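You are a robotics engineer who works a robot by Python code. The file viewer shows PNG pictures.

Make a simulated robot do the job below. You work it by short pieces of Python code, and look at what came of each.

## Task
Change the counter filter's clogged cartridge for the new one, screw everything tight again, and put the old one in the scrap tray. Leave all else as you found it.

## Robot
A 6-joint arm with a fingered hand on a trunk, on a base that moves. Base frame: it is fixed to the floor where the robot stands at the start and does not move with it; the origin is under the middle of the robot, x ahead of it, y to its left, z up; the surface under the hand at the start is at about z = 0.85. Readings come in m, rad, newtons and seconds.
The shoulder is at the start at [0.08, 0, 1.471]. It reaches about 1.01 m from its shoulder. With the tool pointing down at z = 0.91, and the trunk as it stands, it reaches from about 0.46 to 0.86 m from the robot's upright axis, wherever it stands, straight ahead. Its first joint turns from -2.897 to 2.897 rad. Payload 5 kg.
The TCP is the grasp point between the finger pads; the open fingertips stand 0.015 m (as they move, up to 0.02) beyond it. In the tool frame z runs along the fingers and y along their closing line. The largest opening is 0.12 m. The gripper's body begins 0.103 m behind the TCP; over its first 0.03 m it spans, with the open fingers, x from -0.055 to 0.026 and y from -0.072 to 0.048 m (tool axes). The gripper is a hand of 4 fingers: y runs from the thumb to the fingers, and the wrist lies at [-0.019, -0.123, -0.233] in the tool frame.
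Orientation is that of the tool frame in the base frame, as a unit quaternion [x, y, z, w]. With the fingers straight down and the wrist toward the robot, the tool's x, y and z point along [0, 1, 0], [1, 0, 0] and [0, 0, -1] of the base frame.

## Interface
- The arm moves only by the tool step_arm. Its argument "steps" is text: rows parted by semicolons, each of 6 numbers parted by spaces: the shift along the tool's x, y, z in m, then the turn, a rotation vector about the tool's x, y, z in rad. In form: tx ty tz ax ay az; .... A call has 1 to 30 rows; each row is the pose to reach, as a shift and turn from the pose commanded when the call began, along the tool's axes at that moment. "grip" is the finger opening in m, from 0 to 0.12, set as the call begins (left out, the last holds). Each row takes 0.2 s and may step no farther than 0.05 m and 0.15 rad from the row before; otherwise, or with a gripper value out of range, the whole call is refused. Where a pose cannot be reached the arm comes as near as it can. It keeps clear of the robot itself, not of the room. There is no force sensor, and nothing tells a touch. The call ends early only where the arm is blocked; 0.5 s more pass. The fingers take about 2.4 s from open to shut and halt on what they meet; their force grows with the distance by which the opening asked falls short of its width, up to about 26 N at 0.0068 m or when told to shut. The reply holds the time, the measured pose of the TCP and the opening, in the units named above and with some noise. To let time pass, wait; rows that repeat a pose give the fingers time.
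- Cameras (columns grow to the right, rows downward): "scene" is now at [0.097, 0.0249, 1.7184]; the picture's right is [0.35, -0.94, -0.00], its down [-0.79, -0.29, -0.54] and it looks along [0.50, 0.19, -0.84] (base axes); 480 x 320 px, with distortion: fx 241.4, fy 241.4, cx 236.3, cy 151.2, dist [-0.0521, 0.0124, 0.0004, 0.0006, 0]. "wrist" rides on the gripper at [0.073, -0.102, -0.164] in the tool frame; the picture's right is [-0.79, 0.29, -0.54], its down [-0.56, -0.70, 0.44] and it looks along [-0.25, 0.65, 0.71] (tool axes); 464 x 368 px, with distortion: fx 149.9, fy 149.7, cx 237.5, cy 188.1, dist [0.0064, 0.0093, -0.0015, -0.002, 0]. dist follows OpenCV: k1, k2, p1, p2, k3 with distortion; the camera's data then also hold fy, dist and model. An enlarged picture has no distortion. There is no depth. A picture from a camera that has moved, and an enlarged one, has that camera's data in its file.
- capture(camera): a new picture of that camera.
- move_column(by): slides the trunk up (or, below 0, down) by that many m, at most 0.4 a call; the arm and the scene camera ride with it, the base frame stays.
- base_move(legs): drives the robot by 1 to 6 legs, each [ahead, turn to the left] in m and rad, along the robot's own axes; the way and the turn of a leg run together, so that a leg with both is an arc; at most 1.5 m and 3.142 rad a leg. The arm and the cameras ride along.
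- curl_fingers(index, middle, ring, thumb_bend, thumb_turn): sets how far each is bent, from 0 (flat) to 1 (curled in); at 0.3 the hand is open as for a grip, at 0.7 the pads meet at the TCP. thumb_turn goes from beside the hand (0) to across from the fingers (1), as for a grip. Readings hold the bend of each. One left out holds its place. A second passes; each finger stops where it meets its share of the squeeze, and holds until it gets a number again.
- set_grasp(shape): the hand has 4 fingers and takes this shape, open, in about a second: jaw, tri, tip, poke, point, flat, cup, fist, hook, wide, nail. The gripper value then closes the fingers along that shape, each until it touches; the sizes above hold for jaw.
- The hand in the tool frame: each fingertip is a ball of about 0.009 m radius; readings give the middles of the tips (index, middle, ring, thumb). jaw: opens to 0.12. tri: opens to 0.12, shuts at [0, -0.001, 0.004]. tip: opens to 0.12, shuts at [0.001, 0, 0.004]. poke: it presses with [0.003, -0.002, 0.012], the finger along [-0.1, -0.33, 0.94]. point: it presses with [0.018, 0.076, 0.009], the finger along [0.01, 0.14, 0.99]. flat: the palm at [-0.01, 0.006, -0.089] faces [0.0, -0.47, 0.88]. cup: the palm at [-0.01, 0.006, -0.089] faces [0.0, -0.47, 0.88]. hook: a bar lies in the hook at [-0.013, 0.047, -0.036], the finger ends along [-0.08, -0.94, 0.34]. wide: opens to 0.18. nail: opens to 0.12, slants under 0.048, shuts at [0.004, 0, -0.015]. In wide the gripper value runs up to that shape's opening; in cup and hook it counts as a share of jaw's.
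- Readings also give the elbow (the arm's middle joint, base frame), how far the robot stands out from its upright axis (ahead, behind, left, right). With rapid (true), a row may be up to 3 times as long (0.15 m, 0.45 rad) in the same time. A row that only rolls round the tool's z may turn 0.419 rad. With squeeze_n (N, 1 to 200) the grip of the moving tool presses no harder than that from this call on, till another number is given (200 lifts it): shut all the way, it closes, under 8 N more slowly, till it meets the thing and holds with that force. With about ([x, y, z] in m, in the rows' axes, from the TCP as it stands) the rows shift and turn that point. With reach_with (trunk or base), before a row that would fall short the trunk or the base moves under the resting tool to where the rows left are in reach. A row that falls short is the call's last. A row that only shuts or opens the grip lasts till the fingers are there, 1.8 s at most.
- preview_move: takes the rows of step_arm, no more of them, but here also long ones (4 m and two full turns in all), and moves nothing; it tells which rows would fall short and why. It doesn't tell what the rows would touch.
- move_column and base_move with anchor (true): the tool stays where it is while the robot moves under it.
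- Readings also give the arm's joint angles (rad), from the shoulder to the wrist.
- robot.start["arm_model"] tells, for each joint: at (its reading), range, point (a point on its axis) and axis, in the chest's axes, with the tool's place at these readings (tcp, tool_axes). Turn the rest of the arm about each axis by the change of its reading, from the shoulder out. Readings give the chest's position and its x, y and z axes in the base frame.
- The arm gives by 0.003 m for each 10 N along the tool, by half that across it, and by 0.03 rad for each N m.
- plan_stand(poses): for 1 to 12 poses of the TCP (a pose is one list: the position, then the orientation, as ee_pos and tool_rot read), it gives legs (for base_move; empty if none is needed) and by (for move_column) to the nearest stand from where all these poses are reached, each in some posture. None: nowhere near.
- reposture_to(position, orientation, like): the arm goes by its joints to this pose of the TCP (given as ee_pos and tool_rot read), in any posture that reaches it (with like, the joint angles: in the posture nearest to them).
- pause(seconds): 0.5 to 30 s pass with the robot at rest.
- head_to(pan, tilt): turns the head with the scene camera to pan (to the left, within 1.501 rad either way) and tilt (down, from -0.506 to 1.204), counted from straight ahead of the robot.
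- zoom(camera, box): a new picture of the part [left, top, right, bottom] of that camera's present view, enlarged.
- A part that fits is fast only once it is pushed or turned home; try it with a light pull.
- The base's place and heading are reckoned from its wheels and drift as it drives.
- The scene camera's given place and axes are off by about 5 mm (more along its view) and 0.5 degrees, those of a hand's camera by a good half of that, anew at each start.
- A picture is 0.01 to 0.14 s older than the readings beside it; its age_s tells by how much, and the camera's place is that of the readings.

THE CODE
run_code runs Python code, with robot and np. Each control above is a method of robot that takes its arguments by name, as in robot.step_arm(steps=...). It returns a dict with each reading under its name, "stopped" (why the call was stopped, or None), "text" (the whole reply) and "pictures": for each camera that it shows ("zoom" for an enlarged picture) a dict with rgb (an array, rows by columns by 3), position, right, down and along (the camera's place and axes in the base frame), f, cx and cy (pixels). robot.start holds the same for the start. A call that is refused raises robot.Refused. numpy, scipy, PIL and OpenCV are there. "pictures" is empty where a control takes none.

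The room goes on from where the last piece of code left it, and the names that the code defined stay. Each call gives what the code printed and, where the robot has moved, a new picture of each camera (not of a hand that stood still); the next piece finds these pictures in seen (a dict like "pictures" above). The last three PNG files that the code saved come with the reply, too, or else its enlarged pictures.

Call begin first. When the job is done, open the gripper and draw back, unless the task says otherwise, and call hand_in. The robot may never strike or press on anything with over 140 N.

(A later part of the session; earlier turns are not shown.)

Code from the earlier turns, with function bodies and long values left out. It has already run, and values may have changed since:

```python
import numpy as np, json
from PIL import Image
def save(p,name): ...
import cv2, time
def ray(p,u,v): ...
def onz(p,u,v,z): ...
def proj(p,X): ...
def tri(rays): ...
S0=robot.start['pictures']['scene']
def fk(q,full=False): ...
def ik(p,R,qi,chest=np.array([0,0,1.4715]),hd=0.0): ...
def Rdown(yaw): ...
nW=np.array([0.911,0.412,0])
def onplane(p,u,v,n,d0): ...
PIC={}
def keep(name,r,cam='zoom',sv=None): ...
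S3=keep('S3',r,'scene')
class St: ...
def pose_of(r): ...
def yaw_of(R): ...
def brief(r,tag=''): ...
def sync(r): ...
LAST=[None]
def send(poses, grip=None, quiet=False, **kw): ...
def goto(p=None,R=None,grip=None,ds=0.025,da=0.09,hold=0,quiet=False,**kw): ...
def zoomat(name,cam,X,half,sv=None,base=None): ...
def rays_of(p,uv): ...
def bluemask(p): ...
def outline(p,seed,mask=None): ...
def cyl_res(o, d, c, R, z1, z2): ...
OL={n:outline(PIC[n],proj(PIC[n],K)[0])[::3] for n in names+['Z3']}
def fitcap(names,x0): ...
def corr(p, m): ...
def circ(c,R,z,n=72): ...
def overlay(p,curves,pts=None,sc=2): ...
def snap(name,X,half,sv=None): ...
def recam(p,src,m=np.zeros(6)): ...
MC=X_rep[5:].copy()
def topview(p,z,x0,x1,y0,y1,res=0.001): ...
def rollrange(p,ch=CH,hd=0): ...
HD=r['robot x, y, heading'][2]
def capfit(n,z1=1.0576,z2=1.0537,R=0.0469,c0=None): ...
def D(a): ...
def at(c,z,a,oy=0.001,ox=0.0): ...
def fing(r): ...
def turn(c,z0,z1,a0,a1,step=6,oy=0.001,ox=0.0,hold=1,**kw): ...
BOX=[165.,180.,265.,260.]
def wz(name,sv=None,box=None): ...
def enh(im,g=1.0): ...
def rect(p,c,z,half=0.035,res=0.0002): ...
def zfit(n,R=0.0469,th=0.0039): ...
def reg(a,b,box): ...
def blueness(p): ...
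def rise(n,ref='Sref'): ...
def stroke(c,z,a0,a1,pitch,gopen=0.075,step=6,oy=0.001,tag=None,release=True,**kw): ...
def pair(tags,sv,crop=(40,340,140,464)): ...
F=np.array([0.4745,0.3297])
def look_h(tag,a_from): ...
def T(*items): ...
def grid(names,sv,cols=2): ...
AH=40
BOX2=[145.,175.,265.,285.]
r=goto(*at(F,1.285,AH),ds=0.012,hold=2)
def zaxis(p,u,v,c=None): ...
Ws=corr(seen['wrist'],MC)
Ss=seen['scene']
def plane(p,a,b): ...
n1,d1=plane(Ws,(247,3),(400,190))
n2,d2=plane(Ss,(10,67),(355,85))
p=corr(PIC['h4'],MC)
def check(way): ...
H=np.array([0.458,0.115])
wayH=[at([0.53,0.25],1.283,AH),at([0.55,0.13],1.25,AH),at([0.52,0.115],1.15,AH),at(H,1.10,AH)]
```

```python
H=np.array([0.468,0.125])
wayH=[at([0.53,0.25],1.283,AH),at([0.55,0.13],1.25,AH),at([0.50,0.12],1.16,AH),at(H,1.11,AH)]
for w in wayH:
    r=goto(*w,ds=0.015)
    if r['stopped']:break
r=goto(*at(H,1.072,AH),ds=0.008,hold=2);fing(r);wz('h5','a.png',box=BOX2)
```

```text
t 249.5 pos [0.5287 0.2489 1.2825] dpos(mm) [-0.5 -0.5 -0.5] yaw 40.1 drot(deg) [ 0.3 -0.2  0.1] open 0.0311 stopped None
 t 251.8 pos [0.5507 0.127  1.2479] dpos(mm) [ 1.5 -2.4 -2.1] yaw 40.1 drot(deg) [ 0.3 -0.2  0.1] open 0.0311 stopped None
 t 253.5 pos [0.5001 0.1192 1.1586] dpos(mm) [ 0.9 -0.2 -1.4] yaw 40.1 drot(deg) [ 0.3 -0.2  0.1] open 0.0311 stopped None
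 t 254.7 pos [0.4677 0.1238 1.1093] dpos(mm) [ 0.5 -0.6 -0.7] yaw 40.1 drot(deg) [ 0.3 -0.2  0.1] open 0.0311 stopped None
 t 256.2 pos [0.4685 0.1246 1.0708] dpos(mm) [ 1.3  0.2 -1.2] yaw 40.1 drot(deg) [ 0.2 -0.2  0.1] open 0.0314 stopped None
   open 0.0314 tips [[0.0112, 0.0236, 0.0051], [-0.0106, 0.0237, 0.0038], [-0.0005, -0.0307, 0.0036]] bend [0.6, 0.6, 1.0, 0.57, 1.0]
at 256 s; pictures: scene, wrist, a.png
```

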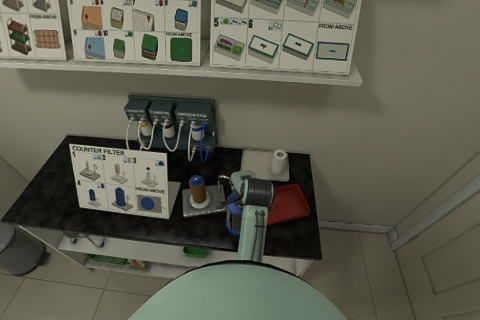

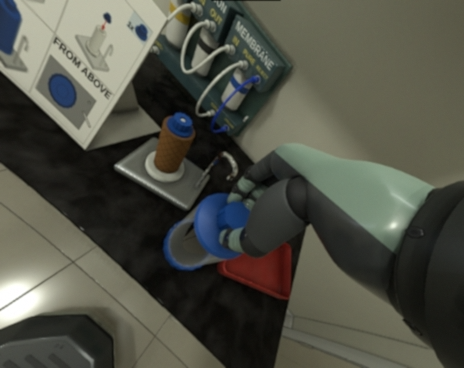

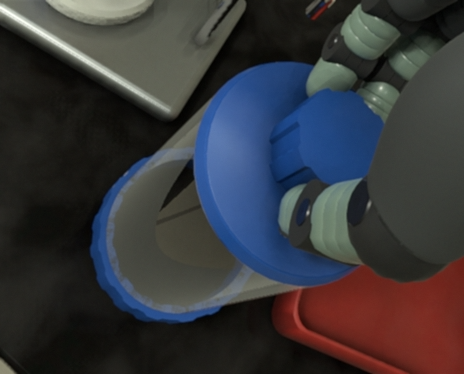

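```python
def sz(name,box,sv=None):
    r=robot.zoom(camera='scene',box=[float(b) for b in box]);p=keep(name,r,sv=sv);p['cam']='scene';return p
SB=[195,190,275,243]
sz('d0',SB,'a.png');wz('dw0')
log=[]
for z in (1.069,1.066,1.064,1.062,1.060):
    r=goto(*at(H,z,AH),hold=2,quiet=True);p=sz('d',SB);w=wz('dw')
    print(z,round((r['ee_pos'][2]-z)*1000,1),'ring',reg(blueness(PIC['d0']),blueness(p),(175,215,255,295))[0].round(1),'static',reg(PIC['d0']['rgb'],p['rgb'],(20,60,160,170))[0].round(1),'cap in hand',reg(blueness(PIC['dw0']),blueness(w),(130,50,290,370))[0].round(1))
save(p,'b.png')
```

```text
1.069 -2.3 ring [ 4.9 -0.9] static [-0.4  0.3] cap in hand [1.6 1.6]
1.066 -0.9 ring [4.9 0.7] static [-0.6  0.3] cap in hand [1.6 1.6]
1.064 -1.1 ring [4.9 1.6] static [-0.5  0.1] cap in hand [1.6 1.6]
1.062 -0.9 ring [5.3 4.2] static [-0.4  0. ] cap in hand [1.6 1.6]
1.06 -0.4 ring [4.5 5.6] static [-0.5  0.1] cap in hand [2.2 2.2]
at 260 s; pictures: scene, wrist, a.png, b.png
```

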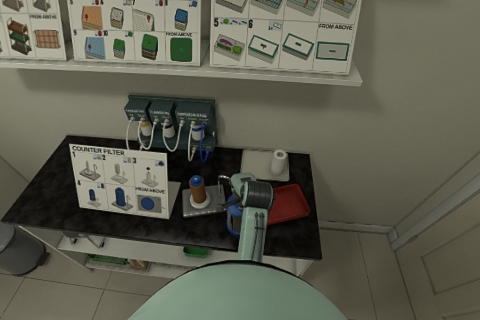

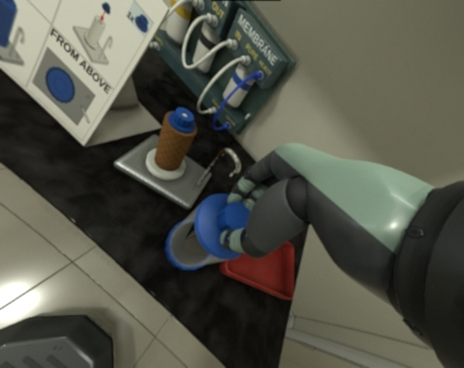

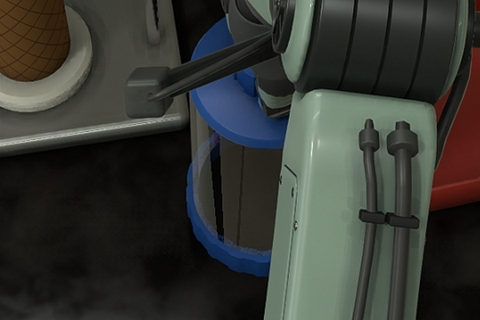

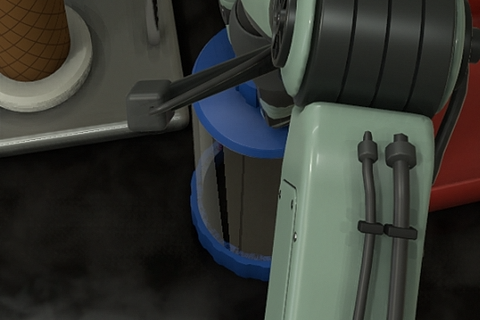

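```python
for z in (1.058,1.056,1.054,1.052,1.050):
    r=goto(*at(H,z,AH),hold=2,quiet=True);p=sz('d',SB);w=wz('dw')
    dz=(r['ee_pos'][2]-z)*1000;cs=reg(blueness(PIC['dw0']),blueness(w),(130,50,290,370))[0]
    print(z,round(dz,1),'ring',reg(blueness(PIC['d0']),blueness(p),(175,215,255,295))[0].round(1),'cap in hand',cs.round(1),r['fingertips'][0],r['fingertips'][3])
    if dz>0.6 or cs[1]<-1: break
save(p,'b.png')
```

```text
1.058 -0.6 ring [4.7 6.4] cap in hand [2.2 2.2] [0.0115, 0.0246, 0.0046] [-0.0011, -0.0295, 0.0042]
1.056 -1.8 ring [4.6 6.5] cap in hand [2.2 2.1] [0.0115, 0.0246, 0.0046] [-0.0011, -0.0295, 0.0042]
1.054 0.4 ring [5.3 6.9] cap in hand [2.3 2.2] [0.0102, 0.0238, 0.0052] [-0.0011, -0.0295, 0.0042]
1.052 2.1 ring [5.1 7.2] cap in hand [2.4 2. ] [0.0102, 0.0238, 0.0052] [-0.0011, -0.0295, 0.0042]
at 263 s; pictures: scene, wrist, b.png
```

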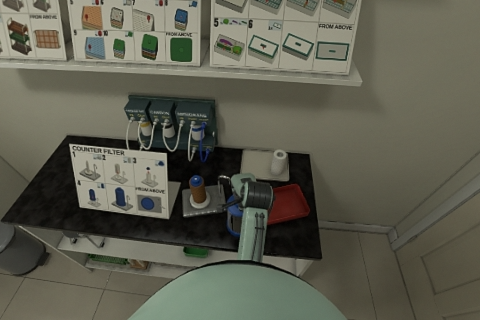

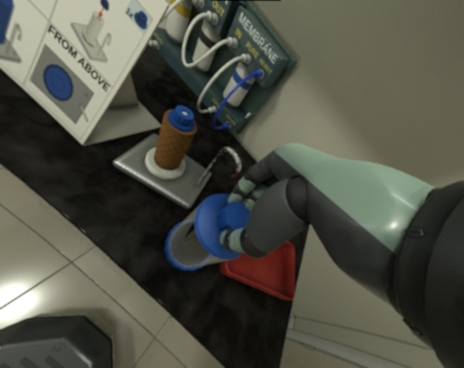

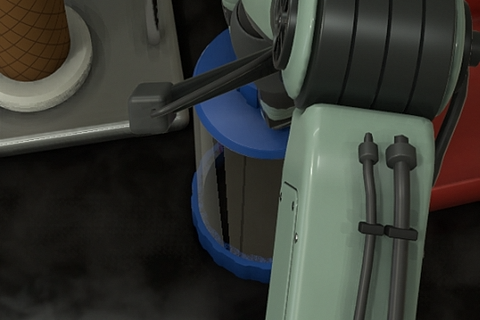

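```python
ZH=1.055
r=goto(*at(H,ZH,AH),hold=1)
r=goto(grip=0.075,hold=2);fing(r)
snap('N_side',[*F,0.99],45,'a.png');wz('hrel',box=BOX2)
r=goto(*at(H,1.12,AH),ds=0.012,hold=1)
snap('H0',[*H,1.03],55);OL['H0']=outline(PIC['H0'],proj(PIC['H0'],[*H,1.04])[0])[::3];print(capfit('H0',1.0576-0.024,1.0537-0.024,c0=H))
snap('N_side2',[*F,1.02],40,'b.png')
zoomat('SN0','scene',[*F,0.97],40,'c.png')
```

```text
t 263.4 pos [0.4691 0.1243 1.0546] dpos(mm) [ 1.9 -0.1 -0.4] yaw 40.1 drot(deg) [ 0.2 -0.2  0.1] open 0.0315 stopped None
 t 265.4 pos [0.4686 0.1253 1.0542] dpos(mm) [ 1.4  0.9 -0.8] yaw 40.1 drot(deg) [ 0.3 -0.2  0.1] open 0.0753 stopped None
   open 0.0753 tips [[0.0111, 0.0459, 0.0047], [-0.011, 0.0463, 0.0041], [-0.0001, -0.0468, 0.0046]] bend [0.45, 0.45, 0.95, 0.45, 0.99]
 t 267.0 pos [0.4677 0.1243 1.118 ] dpos(mm) [ 0.5 -0.1 -2. ] yaw 40.1 drot(deg) [ 0.3 -0.2  0.1] open 0.0753 stopped None
(array([0.4712, 0.1246]), np.float64(0.0004666223132204911))
at 267 s; pictures: scene, wrist, a.png, b.png, c.png
```

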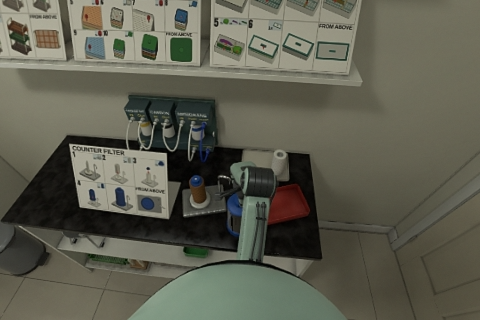

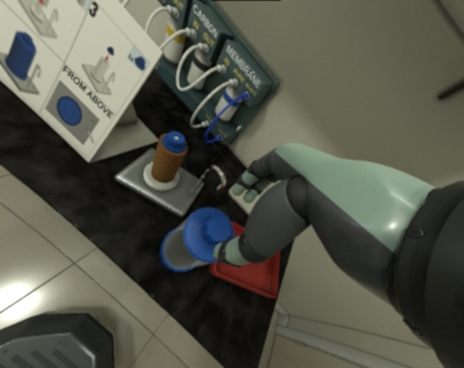

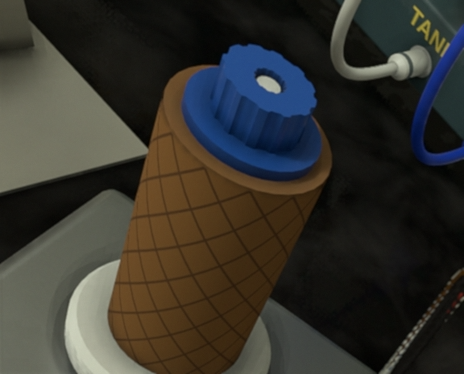

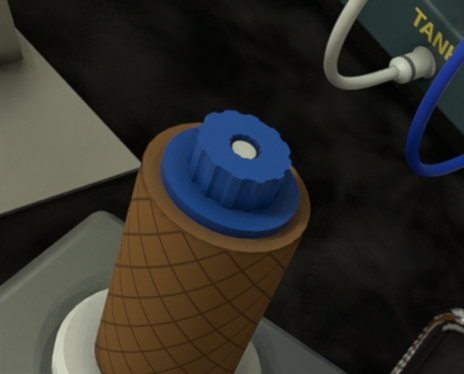

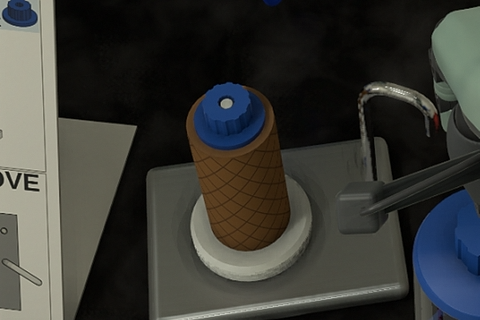

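```python
r=goto(*at(H,1.14,AH),quiet=True)
r=goto(*at(F,1.12,AH,0),hold=2)
snap('N0',[*F,1.02],40)
r=turn(F,1.12,1.10,AH,125,step=8,oy=0,hold=2);snap('N1',[*F,1.02],40)
r=turn(F,1.10,1.10,125,0,step=8,oy=0,hold=2);snap('N2',[*F,1.02],40);zoomat('SNref','scene',[*F,0.99],40)
grid(['N0','N1','N2','SNref'],'a.png')
print('stud',T(('N_side',269,83),('N_side2',244,149)),T(('N_side',269,83),('N_side2',244,149),('SN0',226,103)) if PIC['SN0'].update(cam='scene') is None else 0)
for n,uv in (('N_side',(269,83)),('N_side2',(244,149))): print(zaxis(corr(PIC[n],MC),*uv))
```

```text
t 270.1 pos [0.4735 0.3278 1.1196] dpos(mm) [-1.  -1.9 -0.4] yaw 40.1 drot(deg) [ 0.3 -0.2  0.1] open 0.0753 stopped None
 t 272.9 pos [0.4746 0.329  1.0998] dpos(mm) [ 0.1 -0.7 -0.2] yaw 125.0 drot(deg) [-0.1 -0.1  0. ] open 0.0753 stopped None
 t 276.6 pos [0.4747 0.3288 1.0996] dpos(mm) [ 0.2 -0.9 -0.4] yaw -0.2 drot(deg) [ 0.1 -0.1 -0.2] open 0.0753 stopped None
stud (array([0.4771, 0.3294, 1.0368]), [np.float64(5.94748130657468e-06), np.float64(5.9474813065853785e-06)]) (array([0.4785, 0.3339, 1.0325]), [np.float64(0.0014811232888923861), np.float64(0.0011911486984430089), np.float64(0.002527298460727993)])
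(array([0.4765, 0.3284, 1.0376]), np.float64(0.0023866981835193625))
(array([0.4765, 0.3284, 1.0379]), np.float64(0.002372891527350223))
at 277 s; pictures: scene, wrist, a.png
```

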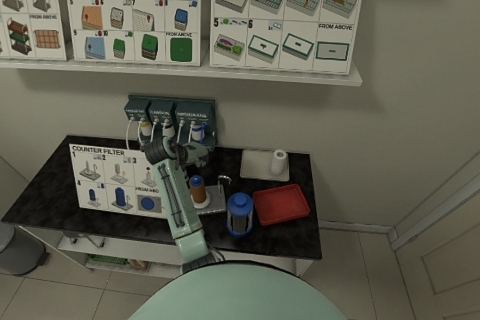

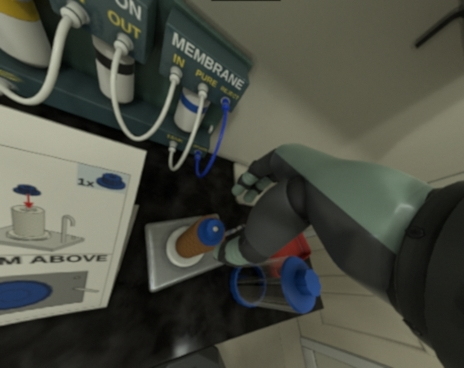

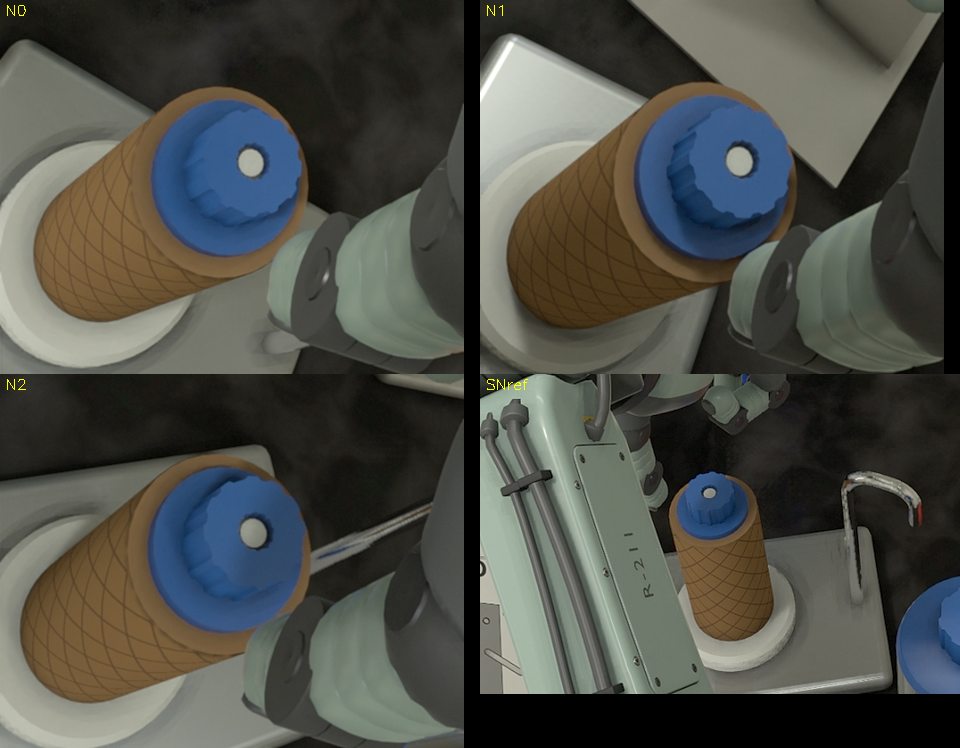

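```python
def whitespot(p,uv,rad=22):
    a=np.asarray(p['rgb']).astype(float);yy,xx=np.mgrid[:a.shape[0],:a.shape[1]]
    m=((xx-uv[0])**2+(yy-uv[1])**2<rad**2);v=a[...,0];th=0.6*np.percentile(v[m],95)
    w=m&(v>th);return xx[w].mean(),yy[w].mean(),np.sqrt(w.sum()/np.pi)
sp={'N0':(251,163),'N1':(259,161),'N2':(253,158),'N_side':(269,83),'N_side2':(244,149)}
sp={n:whitespot(PIC[n],uv) for n,uv in sp.items()};print(sp)
X,e=T(*[(n,u[0],u[1]) for n,u in sp.items()]);print(X,np.round(e,4))
X3,e=T(*[(n,u[0],u[1]) for n,u in list(sp.items())[:3]]);print(X3,np.round(e,4))
ZS=X[2]
ims=[]
for n in ('N1','N_side'):
    p=corr(PIC[n],MC);c=onz(p,*sp[n][:2],ZS)[:2]
    ims.append(overlay(p,[circ(c,0.0165,ZS+0.001),circ(c,0.0165,ZS-0.017),circ(c,0.025,ZS-0.017),circ(c,0.025,ZS-0.022),circ(c,0.03,ZS-0.022),circ(c,0.03,0.886),circ(c,0.043,0.886)]))
Image.fromarray(ims[0]).save('a.png');Image.fromarray(ims[1]).save('b.png')
```

```text
{'N0': (np.float64(250.36158192090394), np.float64(162.2975517890772), np.float64(13.000867261978827)), 'N1': (np.float64(258.86941580756013), np.float64(160.88659793814432), np.float64(13.610890997982688)), 'N2': (np.float64(252.64197530864197), np.float64(158.49559082892415), np.float64(13.434347973244154)), 'N_side': (np.float64(268.6136363636364), np.float64(83.85227272727273), np.float64(9.166995688475081)), 'N_side2': (np.float64(243.80769230769232), np.float64(149.29166666666666), np.float64(9.965574970333758))}
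[0.4762 0.3303 1.0374] [0.0005 0.0028 0.0005 0.0016 0.0014]
[0.4746 0.3309 1.0408] [0.0005 0.0001 0.0005]
at 277 s; pictures: a.png, b.png
```

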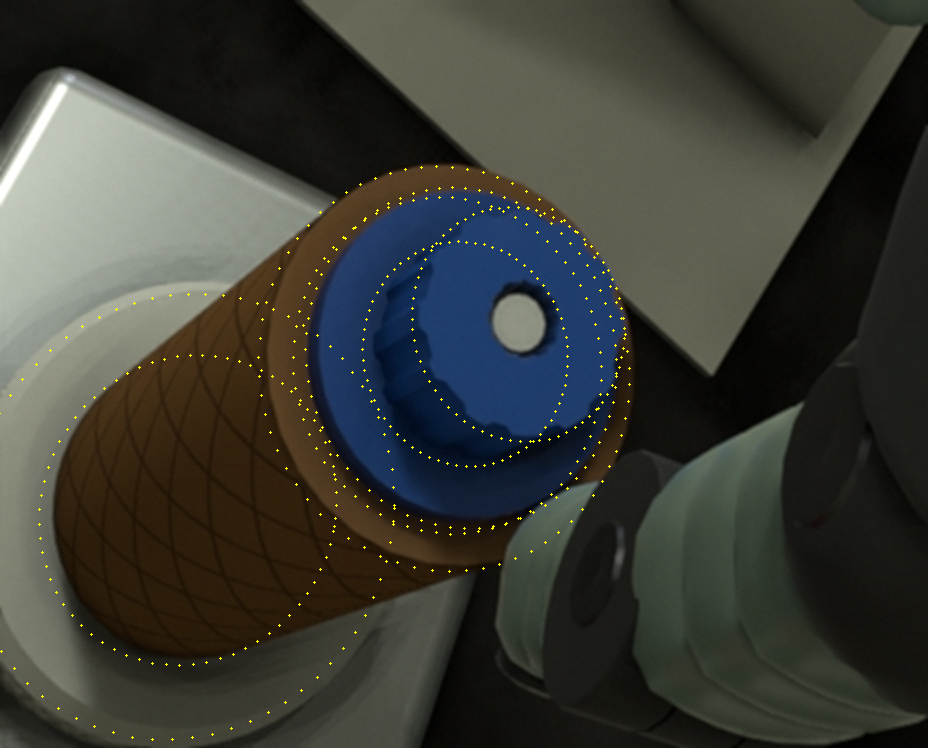

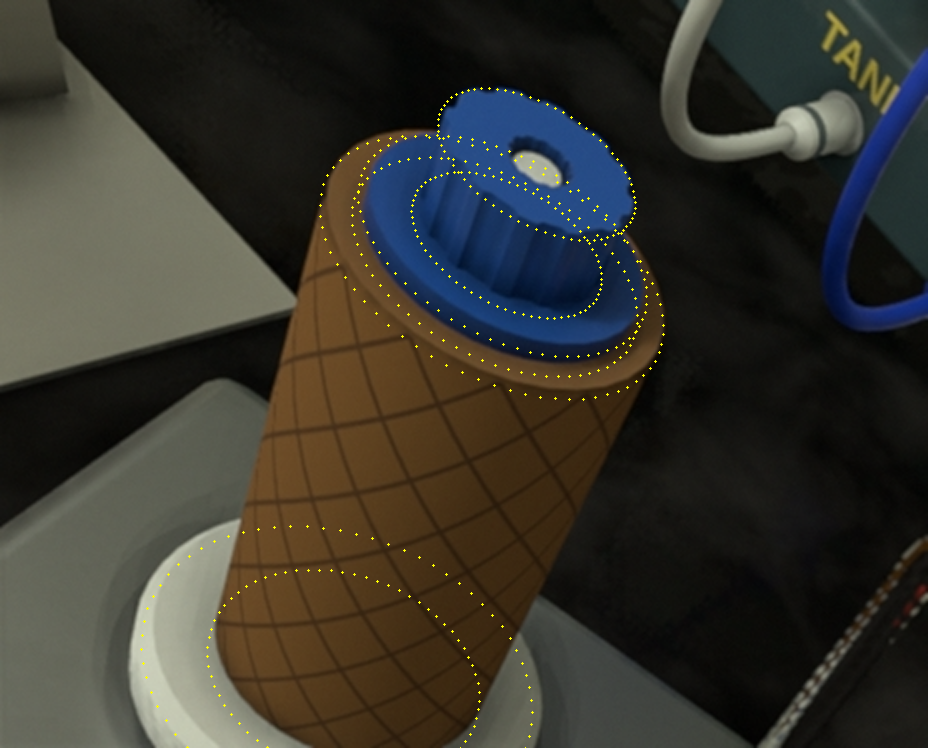

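```python
BOXN=[185.,185.,265.,249.]
r=goto(*at(F,1.07,-20),grip=0.06,da=0.14,hold=1)
r=goto(*at(F,1.05,-20),ds=0.008,hold=1);wz('n_pre0',box=BOXN)
r=goto(*at(F,1.0405,-20),ds=0.004,hold=2);fing(r);wz('n_pre',box=BOXN)
r=goto(grip=0.0,hold=2);fing(r);wz('n0',box=BOXN)
zoomat('Sn0','scene',[*F,0.99],40)
grid(['n_pre0','n_pre','n0','Sn0'],'a.png')
```

```text
t 277.9 pos [0.474  0.3307 1.0696] dpos(mm) [ 0.4  0.7 -0.4] yaw -19.8 drot(deg) [ 0.2 -0.4  0.2] open 0.0603 stopped None
 t 278.9 pos [0.4749 0.3307 1.049 ] dpos(mm) [ 1.3  0.7 -1. ] yaw -19.8 drot(deg) [ 0.1 -0.3  0.2] open 0.0602 stopped None
 t 280.0 pos [0.4727 0.3297 1.0393] dpos(mm) [-0.9 -0.3 -1.2] yaw -19.8 drot(deg) [ 0.1 -0.3  0.2] open 0.0602 stopped None
   open 0.0602 tips [[0.0117, 0.0393, 0.0054], [-0.0111, 0.04, 0.0037], [-0.0002, -0.0398, 0.0038]] bend [0.5, 0.5, 0.95, 0.51, 1.0]
 t 282.7 pos [0.4732 0.3298 1.0393] dpos(mm) [-0.4 -0.2 -1.2] yaw -19.8 drot(deg) [ 0.1 -0.5  0.2] open 0.0228 stopped None
   open 0.0228 tips [[0.0122, 0.0173, 0.0045], [-0.0116, 0.0199, 0.0047], [-0.0002, -0.0207, 0.0026]] bend [0.63, 0.63, 1.0, 0.62, 1.0]
at 283 s; pictures: scene, wrist, a.png
```

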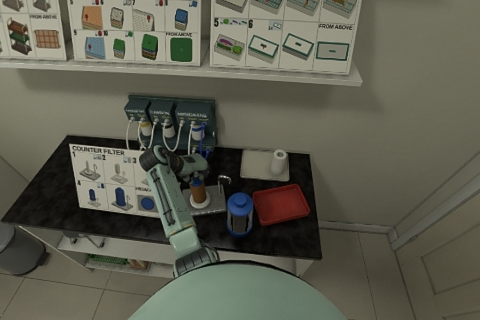

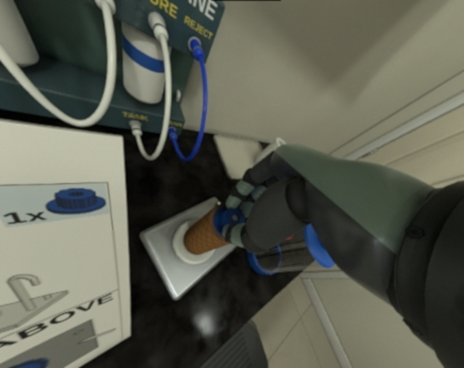

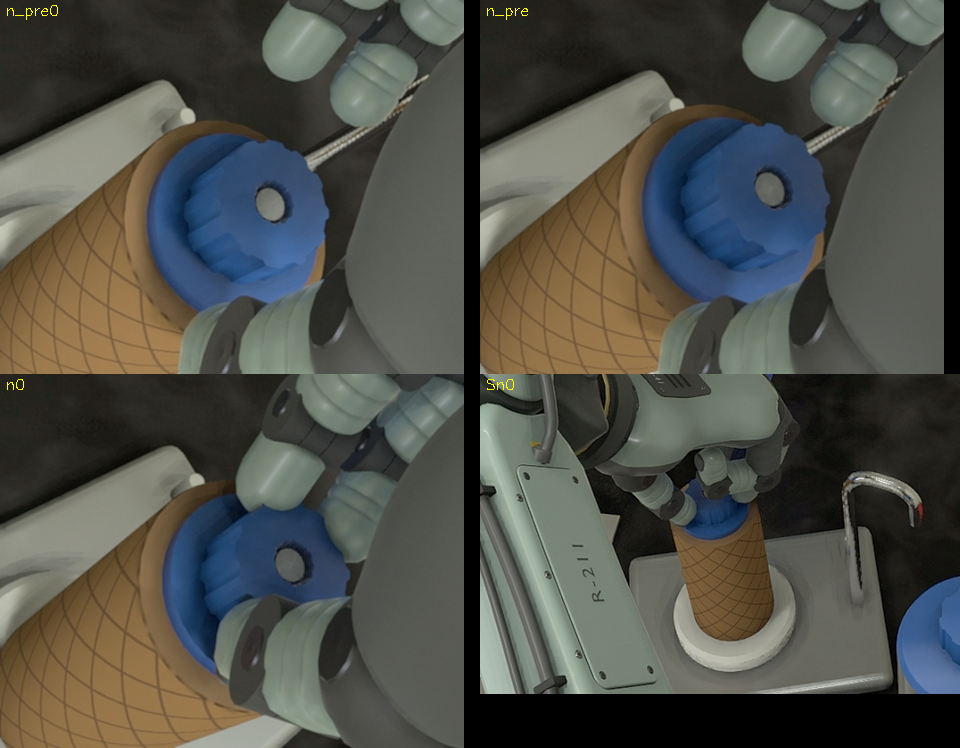

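```python
r=turn(F,1.0405,1.0405,-20,-8,step=3,hold=2);fing(r);wz('n1',box=BOXN)
r=turn(F,1.0405,1.0406,-8,5,step=3,hold=2);fing(r);wz('n2',box=BOXN)
r=turn(F,1.0406,1.0407,5,20,step=3,hold=2);fing(r);wz('n3',box=BOXN)
def strip(names,sv,crop=(100,290,140,380),sc=1.3,cols=4):
    y0,y1,x0,x1=crop;A=[]
    for n in names:
        a=np.asarray(PIC[n]['rgb'])[y0:y1,x0:x1].astype(np.uint8);a=cv2.resize((255*(a/255.)**0.75).astype(np.uint8),None,fx=sc,fy=sc,interpolation=cv2.INTER_CUBIC)
        e=np.dstack([enh(a,0.8)]*3);cv2.putText(a,n,(3,14),0,0.5,(255,255,0));A.append(np.vstack([a,e]))
    while len(A)%cols: A.append(np.zeros_like(A[0]))
    Image.fromarray(np.vstack([np.hstack(A[i:i+cols]) for i in range(0,len(A),cols)])).save(sv)
strip(['n0','n1','n2','n3'],'a.png')
```

```text
t 284.1 pos [0.4731 0.3296 1.0394] dpos(mm) [-0.4 -0.2 -1.1] yaw -8.4 drot(deg) [-0.  -0.5 -0.4] open 0.0224 stopped None
   open 0.0224 tips [[0.0122, 0.0173, 0.0045], [-0.0112, 0.02, 0.0044], [-0.0002, -0.0207, 0.0026]] bend [0.64, 0.63, 1.0, 0.62, 1.0]
 t 285.6 pos [0.4728 0.3294 1.0392] dpos(mm) [-0.7 -0.2 -1.4] yaw 4.9 drot(deg) [ 0.1 -0.4 -0.1] open 0.0231 stopped None
   open 0.0231 tips [[0.0118, 0.0177, 0.0039], [-0.0124, 0.0213, 0.0033], [-0.0002, -0.0207, 0.0026]] bend [0.64, 0.63, 1.0, 0.62, 1.0]
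 t 287.1 pos [0.4743 0.3291 1.0389] dpos(mm) [ 0.7 -0.3 -1.8] yaw 19.7 drot(deg) [-0.3 -0.4 -0.3] open 0.0223 stopped None
   open 0.0223 tips [[0.0118, 0.0177, 0.0039], [-0.0124, 0.0213, 0.0033], [-0.0012, -0.0215, 0.0035]] bend [0.64, 0.63, 1.0, 0.62, 1.0]
at 287 s; pictures: scene, wrist, a.png
```

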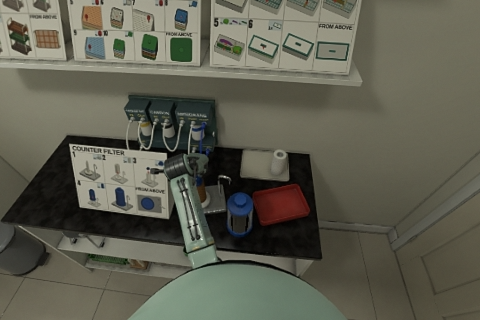

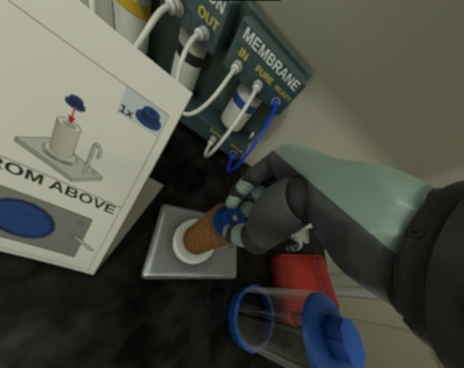

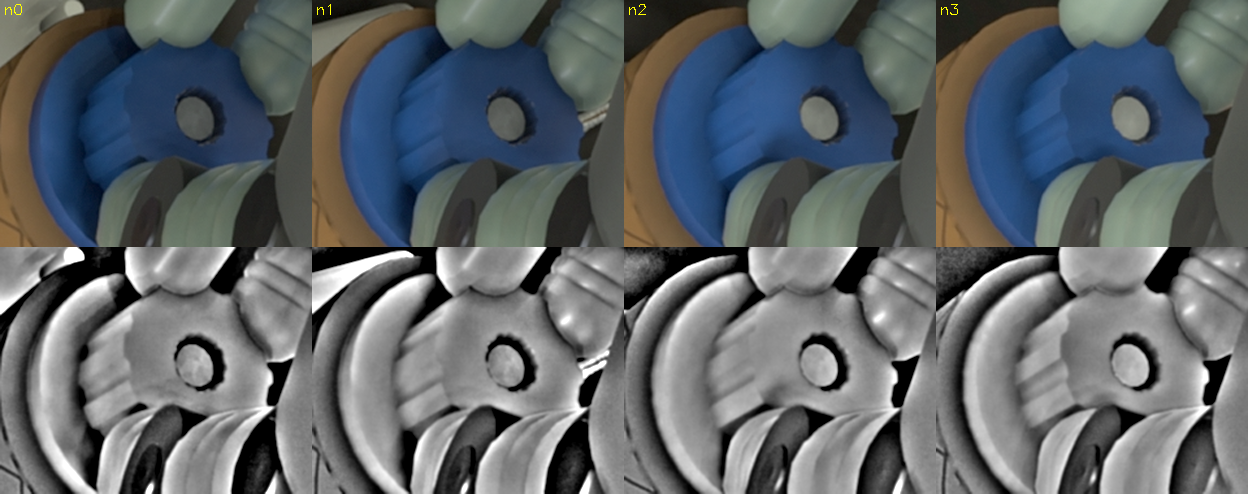

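```python
r=turn(F,1.0407,1.0412,20,130,step=6,hold=3);fing(r);wz('n4',box=BOXN);NT=148
r=goto(grip=0.055,hold=1,quiet=True)
def nrise(n,ref='SNref'):
    s1,v1=reg(PIC[ref]['rgb'],PIC[n]['rgb'],(335,90,415,300))
    s2,v2=reg(blueness(PIC[ref]),blueness(PIC[n]),(190,88,275,172))
    pr=proj(PIC[ref],[[*F,1.03],[*F,1.031]]);g=pr[1]-pr[0]
    return round(float((s2-s1)@g/(g@g)),2),(s2-s1).round(2),round(v1,3),round(v2,3)
def look_n(tag,a_from,z=1.075):
    r=goto(*at(F,z,a_from),ds=0.012,quiet=True)
    r=turn(F,z,1.10,a_from,0,step=8,oy=0,hold=2,quiet=True) if a_from!=0 else goto(*at(F,1.10,0,0),hold=2,quiet=True)
    snap('NW'+tag,[*F,1.02],40);zoomat('SN'+tag,'scene',[*F,0.99],40);print('NT',NT,'rise',nrise('SN'+tag))
look_n('1',130)
BOX0=list(BOX);BOX=BOXN
r=goto(*at(F,1.07,-20),da=0.14,quiet=True)
r=stroke(F,1.0413,-20,130,0.002,gopen=0.055,tag='v2');NT+=150
look_n('2',130)
strip(['n0','n4','v2a','v2b'],'a.png');grid(['NW1','NW2','SN1','SN2'],'b.png')
```

```text
t 291.6 pos [0.4761 0.3287 1.0401] dpos(mm) [ 1.  -0.2 -1.1] yaw 130.0 drot(deg) [ 0.2  0.1 -0. ] open 0.0205 stopped None
   open 0.0205 tips [[0.0114, 0.0174, 0.0044], [-0.0123, 0.0189, 0.0042], [0.0, -0.0211, 0.0029]] bend [0.64, 0.64, 1.0, 0.62, 1.0]
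NT 148 rise (0.5, array([-0.13, -0.42], dtype=float32), 0.999, 0.999)
grip t 303.2 pos [0.4742 0.3302 1.0397] dpos(mm) [ 0.6  0.2 -1.6] yaw -19.7 drot(deg) [ 0.2 -0.   0.3] open 0.0222 stopped None
   open 0.0222 tips [[0.0112, 0.0195, 0.0046], [-0.0113, 0.0182, 0.0037], [0.0002, -0.0221, 0.003]] bend [0.63, 0.64, 1.0, 0.61, 1.0]
 t 308.9 pos [0.4743 0.33   1.0418] dpos(mm) [-0.8  1.1 -0.3] yaw 130.0 drot(deg) [ 0.2 -0.2 -0. ] open 0.021 stopped None
   open 0.021 tips [[0.0118, 0.0195, 0.0044], [-0.0122, 0.0178, 0.0038], [0.0002, -0.0221, 0.003]] bend [0.63, 0.64, 1.0, 0.61, 1.0]
open t 310.7 pos [0.4766 0.3289 1.041 ] dpos(mm) [ 1.5 -0.  -1.1] yaw 130.0 drot(deg) [ 0.2 -0.2 -0. ] open 0.0546 stopped None
NT 298 rise (1.05, array([-0.09, -0.93], dtype=float32), 0.997, 0.998)
at 316 s; pictures: scene, wrist, a.png, b.png
```

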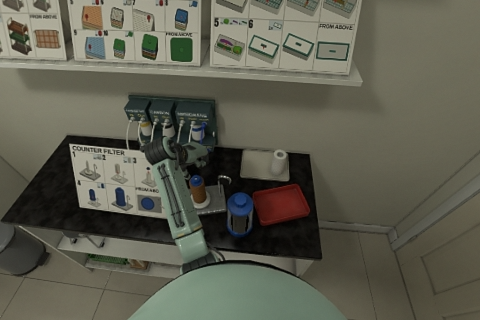

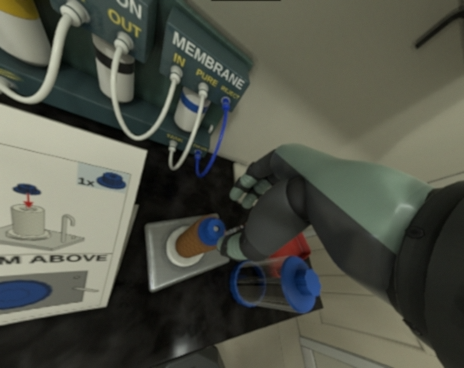

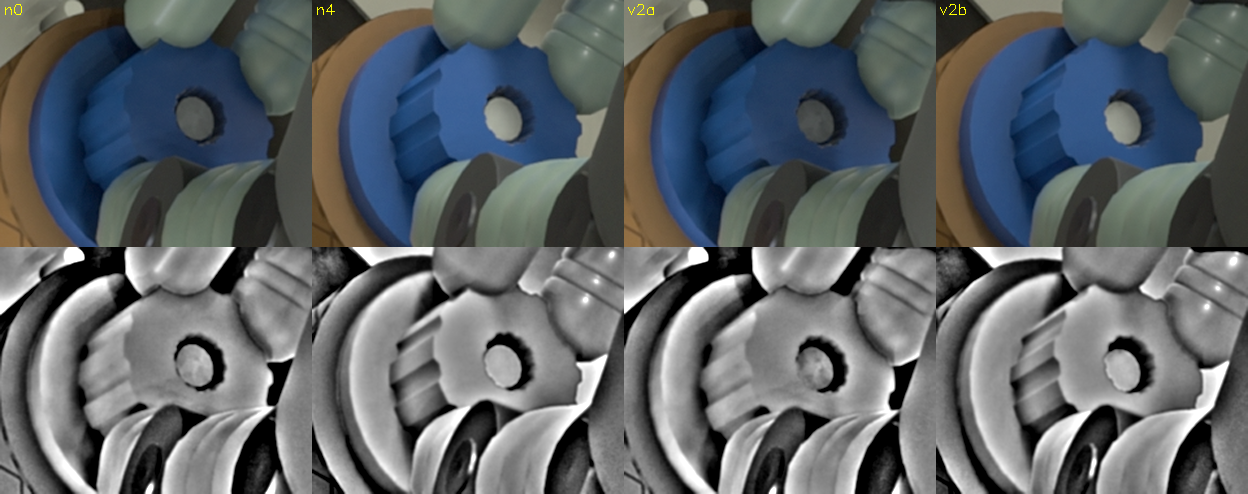

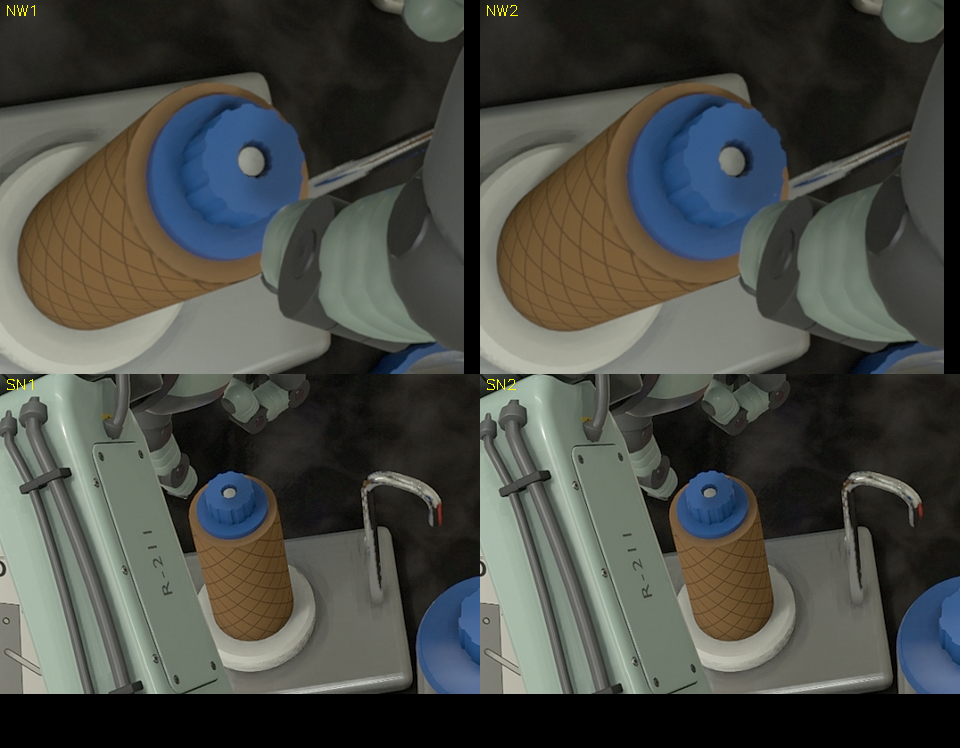

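```python
NR=[(148,0.5),(298,1.05)]
def look_n(tag,a_from,z=1.078):
    r=goto(*at(F,z,a_from),ds=0.012,quiet=True)
    r=turn(F,z,1.10,a_from,0,step=8,oy=0,hold=2,quiet=True) if a_from!=0 else goto(*at(F,1.10,0,0),hold=2,quiet=True)
    snap('NW'+tag,[*F,1.02],40);zoomat('SN'+tag,'scene',[*F,0.99],40);x=nrise('SN'+tag);print('NT',NT,'rise',x);return x[0]
for k in range(3,7):
    r=goto(*at(F,1.075,-20),da=0.14,quiet=True)
    r=stroke(F,1.0405+NR[-1][1]/1000,-20,130,0.00125,gopen=0.055,tag='v%d'%k);NT+=150
    h=look_n(str(k),130);NR.append((NT,h))
    if h-NR[-2][1]<0.25 or r['stopped']: break
strip(['v%da'%(k-1),'v%db'%(k-1),'v%da'%k,'v%db'%k],'a.png');grid(['NW%d'%k,'SN%d'%k],'b.png')
```

```text
grip t 320.4 pos [0.4756 0.3285 1.0399] dpos(mm) [ 2.  -1.5 -1.6] yaw -19.8 drot(deg) [-0.  -0.2  0.2] open 0.0191 stopped None
   open 0.0191 tips [[0.0134, 0.0166, 0.0047], [-0.0103, 0.0193, 0.0046], [-0.0004, -0.0223, 0.0036]] bend [0.64, 0.64, 1.0, 0.62, 1.0]
 t 326.2 pos [0.4759 0.3284 1.0414] dpos(mm) [ 0.8 -0.5 -0.7] yaw 130.2 drot(deg) [ 0.3 -0.1  0.2] open 0.0185 stopped None
   open 0.0185 tips [[0.0128, 0.0179, 0.0048], [-0.0119, 0.0182, 0.0054], [-0.0004, -0.0223, 0.0036]] bend [0.64, 0.64, 1.0, 0.62, 1.0]
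open t 328.0 pos [0.4745 0.3294 1.0412] dpos(mm) [-0.6  0.5 -0.9] yaw 130.2 drot(deg) [ 0.  -0.1  0.2] open 0.0549 stopped None
NT 448 rise (1.53, array([-0.29, -1.32], dtype=float32), 0.996, 0.996)
grip t 338.3 pos [0.4746 0.3298 1.0399] dpos(mm) [ 1.  -0.2 -2.1] yaw -20.0 drot(deg) [ 0.1 -0.1  0. ] open 0.024 stopped None
   open 0.024 tips [[0.0117, 0.0186, 0.0037], [-0.0123, 0.0205, 0.0041], [-0.0003, -0.022, 0.003]] bend [0.64, 0.63, 1.0, 0.62, 1.0]
 t 344.0 pos [0.4766 0.3274 1.0404] dpos(mm) [ 1.5 -1.5 -2.2] yaw 130.2 drot(deg) [ 0.5 -0.2  0.2] open 0.0223 stopped None
   open 0.0223 tips [[0.0117, 0.0181, 0.0052], [-0.0123, 0.0205, 0.0041], [0.0003, -0.021, 0.0034]] bend [0.64, 0.63, 1.0, 0.62, 1.0]
open t 345.8 pos [0.4763 0.3297 1.04  ] dpos(mm) [ 1.2  0.8 -2.6] yaw 130.1 drot(deg) [ 0.3 -0.1  0.1] open 0.0556 stopped None
NT 598 rise (2.17, array([-0.37, -1.87], dtype=float32), 0.997, 0.994)
grip t 355.9 pos [0.4737 0.3292 1.0421] dpos(mm) [ 0.1 -0.8 -0.6] yaw -19.7 drot(deg) [ 0.  -0.3  0.3] open 0.0225 stopped None
   open 0.0225 tips [[0.0107, 0.0204, 0.005], [-0.0108, 0.0178, 0.0036], [0.0002, -0.0203, 0.0032]] bend [0.63, 0.65, 1.0, 0.61, 1.0]
 t 361.6 pos [0.4763 0.3286 1.0419] dpos(mm) [ 1.2 -0.3 -1.3] yaw 130.0 drot(deg) [ 0.2  0.2 -0. ] open 0.022 stopped None
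   open 0.022 tips [[0.0102, 0.0199, 0.0046], [-0.0111, 0.0181, 0.0044], [-0.0009, -0.0214, 0.0027]] bend [0.63, 0.64, 1.0, 0.61, 1.0]
open t 363.5 pos [0.4768 0.3283 1.0432] dpos(mm) [ 1.7 -0.6  0. ] yaw 130.0 drot(deg) [ 0.  0. -0.] open 0.0553 stopped None
NT 748 rise (2.78, array([-0.43, -2.41], dtype=float32), 0.995, 0.991)
grip t 374.2 pos [0.4761 0.3289 1.0423] dpos(mm) [ 2.5 -1.1 -1. ] yaw -20.1 drot(deg) [-0.1 -0.5 -0.1] open 0.0193 stopped None
   open 0.0193 tips [[0.0123, 0.0169, 0.0047], [-0.0111, 0.0192, 0.0049], [0.0007, -0.022, 0.0041]] bend [0.64, 0.63, 1.0, 0.61, 1.0]
 t 379.9 pos [0.4741 0.3296 1.0432] dpos(mm) [-1.   0.7 -0.6] yaw 130.4 drot(deg) [ 0.4 -0.2  0.4] open 0.0187 stopped None
   open 0.0187 tips [[0.0123, 0.0169, 0.0047], [-0.0111, 0.0192, 0.0049], [0.0007, -0.022, 0.0041]] bend [0.64, 0.64, 1.0, 0.61, 1.0]
open t 381.7 pos [0.4768 0.3292 1.0422] dpos(mm) [ 1.7  0.3 -1.6] yaw 130.2 drot(deg) [ 0.3 -0.4  0.2] open 0.0556 stopped None
NT 898 rise (3.36, array([-0.55, -2.91], dtype=float32), 0.996, 0.986)
at 387 s; pictures: scene, wrist, a.png, b.png
```

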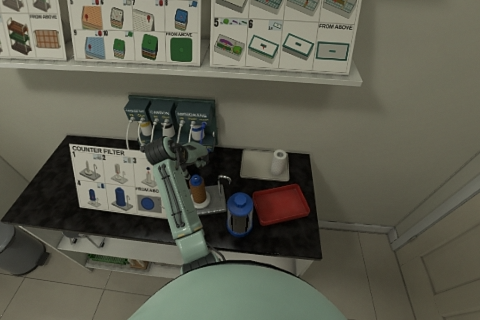

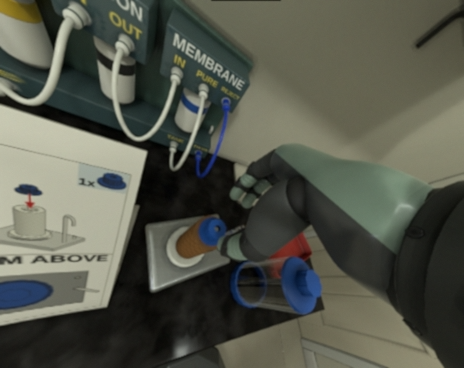

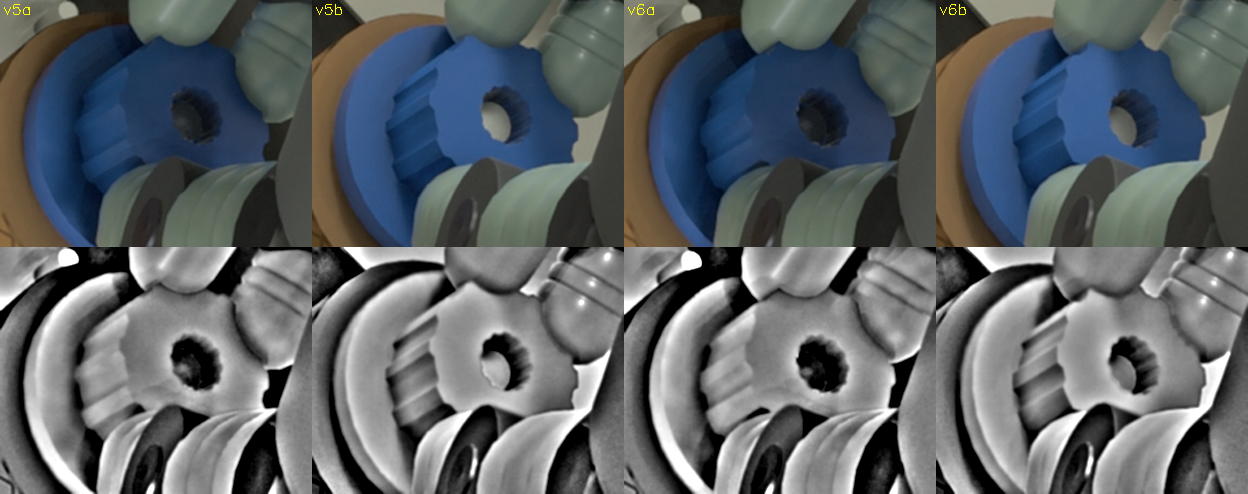

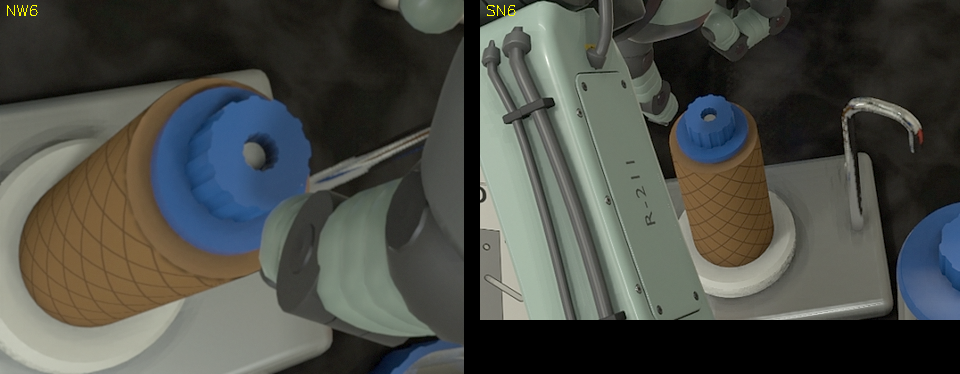

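```python
for k in range(7,12):
    r=goto(*at(F,1.078,-20),da=0.14,quiet=True)
    r=stroke(F,1.0405+NR[-1][1]/1000,-20,130,0.0014,gopen=0.055,tag='v%d'%k);NT+=150
    h=look_n(str(k),130);NR.append((NT,h))
    if h-NR[-2][1]<0.25 or r['stopped']: break
strip(['v%da'%(k-1),'v%db'%(k-1),'v%da'%k,'v%db'%k],'a.png');grid(['NW%d'%k,'SN%d'%k],'b.png')
```

```text
grip t 391.9 pos [0.4752 0.3303 1.0409] dpos(mm) [ 1.6  0.3 -3. ] yaw -19.7 drot(deg) [ 0.  -0.4  0.3] open 0.0224 stopped None
   open 0.0224 tips [[0.0111, 0.0176, 0.0038], [-0.0119, 0.0184, 0.004], [0.0001, -0.0213, 0.0028]] bend [0.64, 0.64, 1.0, 0.61, 1.0]
 t 397.6 pos [0.476  0.3279 1.043 ] dpos(mm) [ 0.9 -1.  -1.4] yaw 130.1 drot(deg) [ 0.  -0.1  0.1] open 0.0208 stopped None
   open 0.0208 tips [[0.0116, 0.0191, 0.004], [-0.0119, 0.0184, 0.004], [-0.0014, -0.0202, 0.0039]] bend [0.64, 0.64, 1.0, 0.62, 1.0]
open t 399.4 pos [0.4759 0.328  1.0436] dpos(mm) [ 0.8 -0.9 -0.8] yaw 130.1 drot(deg) [-0.  -0.3  0.1] open 0.0554 stopped None
NT 1048 rise (3.97, array([-0.7 , -3.43], dtype=float32), 0.997, 0.981)
grip t 409.5 pos [0.4752 0.3302 1.0436] dpos(mm) [ 1.6  0.2 -0.9] yaw -19.8 drot(deg) [ 0.2 -0.4  0.2] open 0.0229 stopped None
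   open 0.0229 tips [[0.012, 0.02, 0.0041], [-0.0116, 0.0202, 0.0037], [0.0001, -0.0212, 0.0027]] bend [0.63, 0.63, 0.99, 0.62, 1.0]
 t 415.3 pos [0.4761 0.3291 1.0439] dpos(mm) [ 1.   0.2 -1.2] yaw 130.1 drot(deg) [ 0.1 -0.2  0.1] open 0.0223 stopped None
   open 0.0223 tips [[0.0121, 0.0201, 0.0043], [-0.0124, 0.0197, 0.0038], [-0.0012, -0.0192, 0.0023]] bend [0.63, 0.64, 1.0, 0.62, 1.0]
open t 417.1 pos [0.4777 0.3284 1.0433] dpos(mm) [ 2.6 -0.5 -1.8] yaw 130.1 drot(deg) [-0.1 -0.3  0.1] open 0.0544 stopped None
NT 1198 rise (4.57, array([-0.73, -3.97], dtype=float32), 0.998, 0.977)
grip t 427.2 pos [0.4746 0.3296 1.0437] dpos(mm) [ 1.  -0.4 -1.4] yaw -20.0 drot(deg) [ 0.  -0.3  0. ] open 0.0209 stopped None
   open 0.0209 tips [[0.0105, 0.0176, 0.0053], [-0.0119, 0.019, 0.0057], [-0.0001, -0.0222, 0.0029]] bend [0.64, 0.63, 1.0, 0.62, 1.0]
 t 432.9 pos [0.4754 0.3281 1.0432] dpos(mm) [ 0.3 -0.8 -2.5] yaw 130.3 drot(deg) [ 0.2 -0.2  0.3] open 0.0204 stopped None
   open 0.0204 tips [[0.0124, 0.0184, 0.0039], [-0.0118, 0.0194, 0.0043], [0.0013, -0.0206, 0.0027]] bend [0.64, 0.63, 1.0, 0.62, 1.0]
open t 434.7 pos [0.4763 0.3286 1.0448] dpos(mm) [ 1.2 -0.3 -0.9] yaw 130.1 drot(deg) [ 0.  -0.1  0.1] open 0.0543 stopped None
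NT 1348 rise (5.31, array([-0.89, -4.6 ], dtype=float32), 0.996, 0.974)
grip t 444.9 pos [0.4741 0.3284 1.0452] dpos(mm) [ 0.5 -1.6 -0.6] yaw -19.8 drot(deg) [ 0.1 -0.3  0.2] open 0.0213 stopped None
   open 0.0213 tips [[0.0116, 0.0179, 0.0057], [-0.0115, 0.0198, 0.004], [-0.0007, -0.0208, 0.0029]] bend [0.64, 0.64, 1.0, 0.62, 1.0]
 t 450.8 pos [0.4761 0.3277 1.0449] dpos(mm) [ 1.  -1.2 -1.5] yaw 129.9 drot(deg) [ 0.2 -0.2 -0.1] open 0.0197 stopped None
   open 0.0197 tips [[0.0112, 0.0196, 0.0055], [-0.0126, 0.0181, 0.0052], [-0.0007, -0.0208, 0.0029]] bend [0.64, 0.64, 1.0, 0.62, 1.0]
open t 452.5 pos [0.4773 0.3276 1.0456] dpos(mm) [ 2.2 -1.3 -0.8] yaw 129.9 drot(deg) [ 0.1 -0.3 -0.1] open 0.0552 stopped None
NT 1498 rise (6.01, array([-0.56, -5.3 ], dtype=float32), 0.998, 0.97)
grip t 462.2 pos [0.4756 0.3304 1.0439] dpos(mm) [ 2.   0.4 -2.6] yaw -19.8 drot(deg) [-0.1 -0.2  0.2] open 0.0233 stopped None
   open 0.0233 tips [[0.0121, 0.0209, 0.004], [-0.0117, 0.0165, 0.0054], [0.0001, -0.0219, 0.0027]] bend [0.63, 0.65, 1.0, 0.61, 1.0]
 t 467.9 pos [0.4759 0.3286 1.0443] dpos(mm) [ 0.8 -0.3 -2.8] yaw 130.3 drot(deg) [ 0.4 -0.1  0.3] open 0.0218 stopped None
   open 0.0218 tips [[0.0111, 0.0199, 0.004], [-0.0117, 0.0165, 0.0054], [-0.001, -0.0209, 0.0032]] bend [0.63, 0.64, 1.0, 0.61, 1.0]
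open t 469.7 pos [0.4759 0.3283 1.0452] dpos(mm) [ 0.8 -0.6 -1.9] yaw 130.0 drot(deg) [ 0.  -0.1 -0. ] open 0.0547 stopped None
NT 1648 rise (5.24, array([-0.39, -4.65], dtype=float32), 0.999, 0.974)
at 475 s; pictures: scene, wrist, a.png, b.png
```

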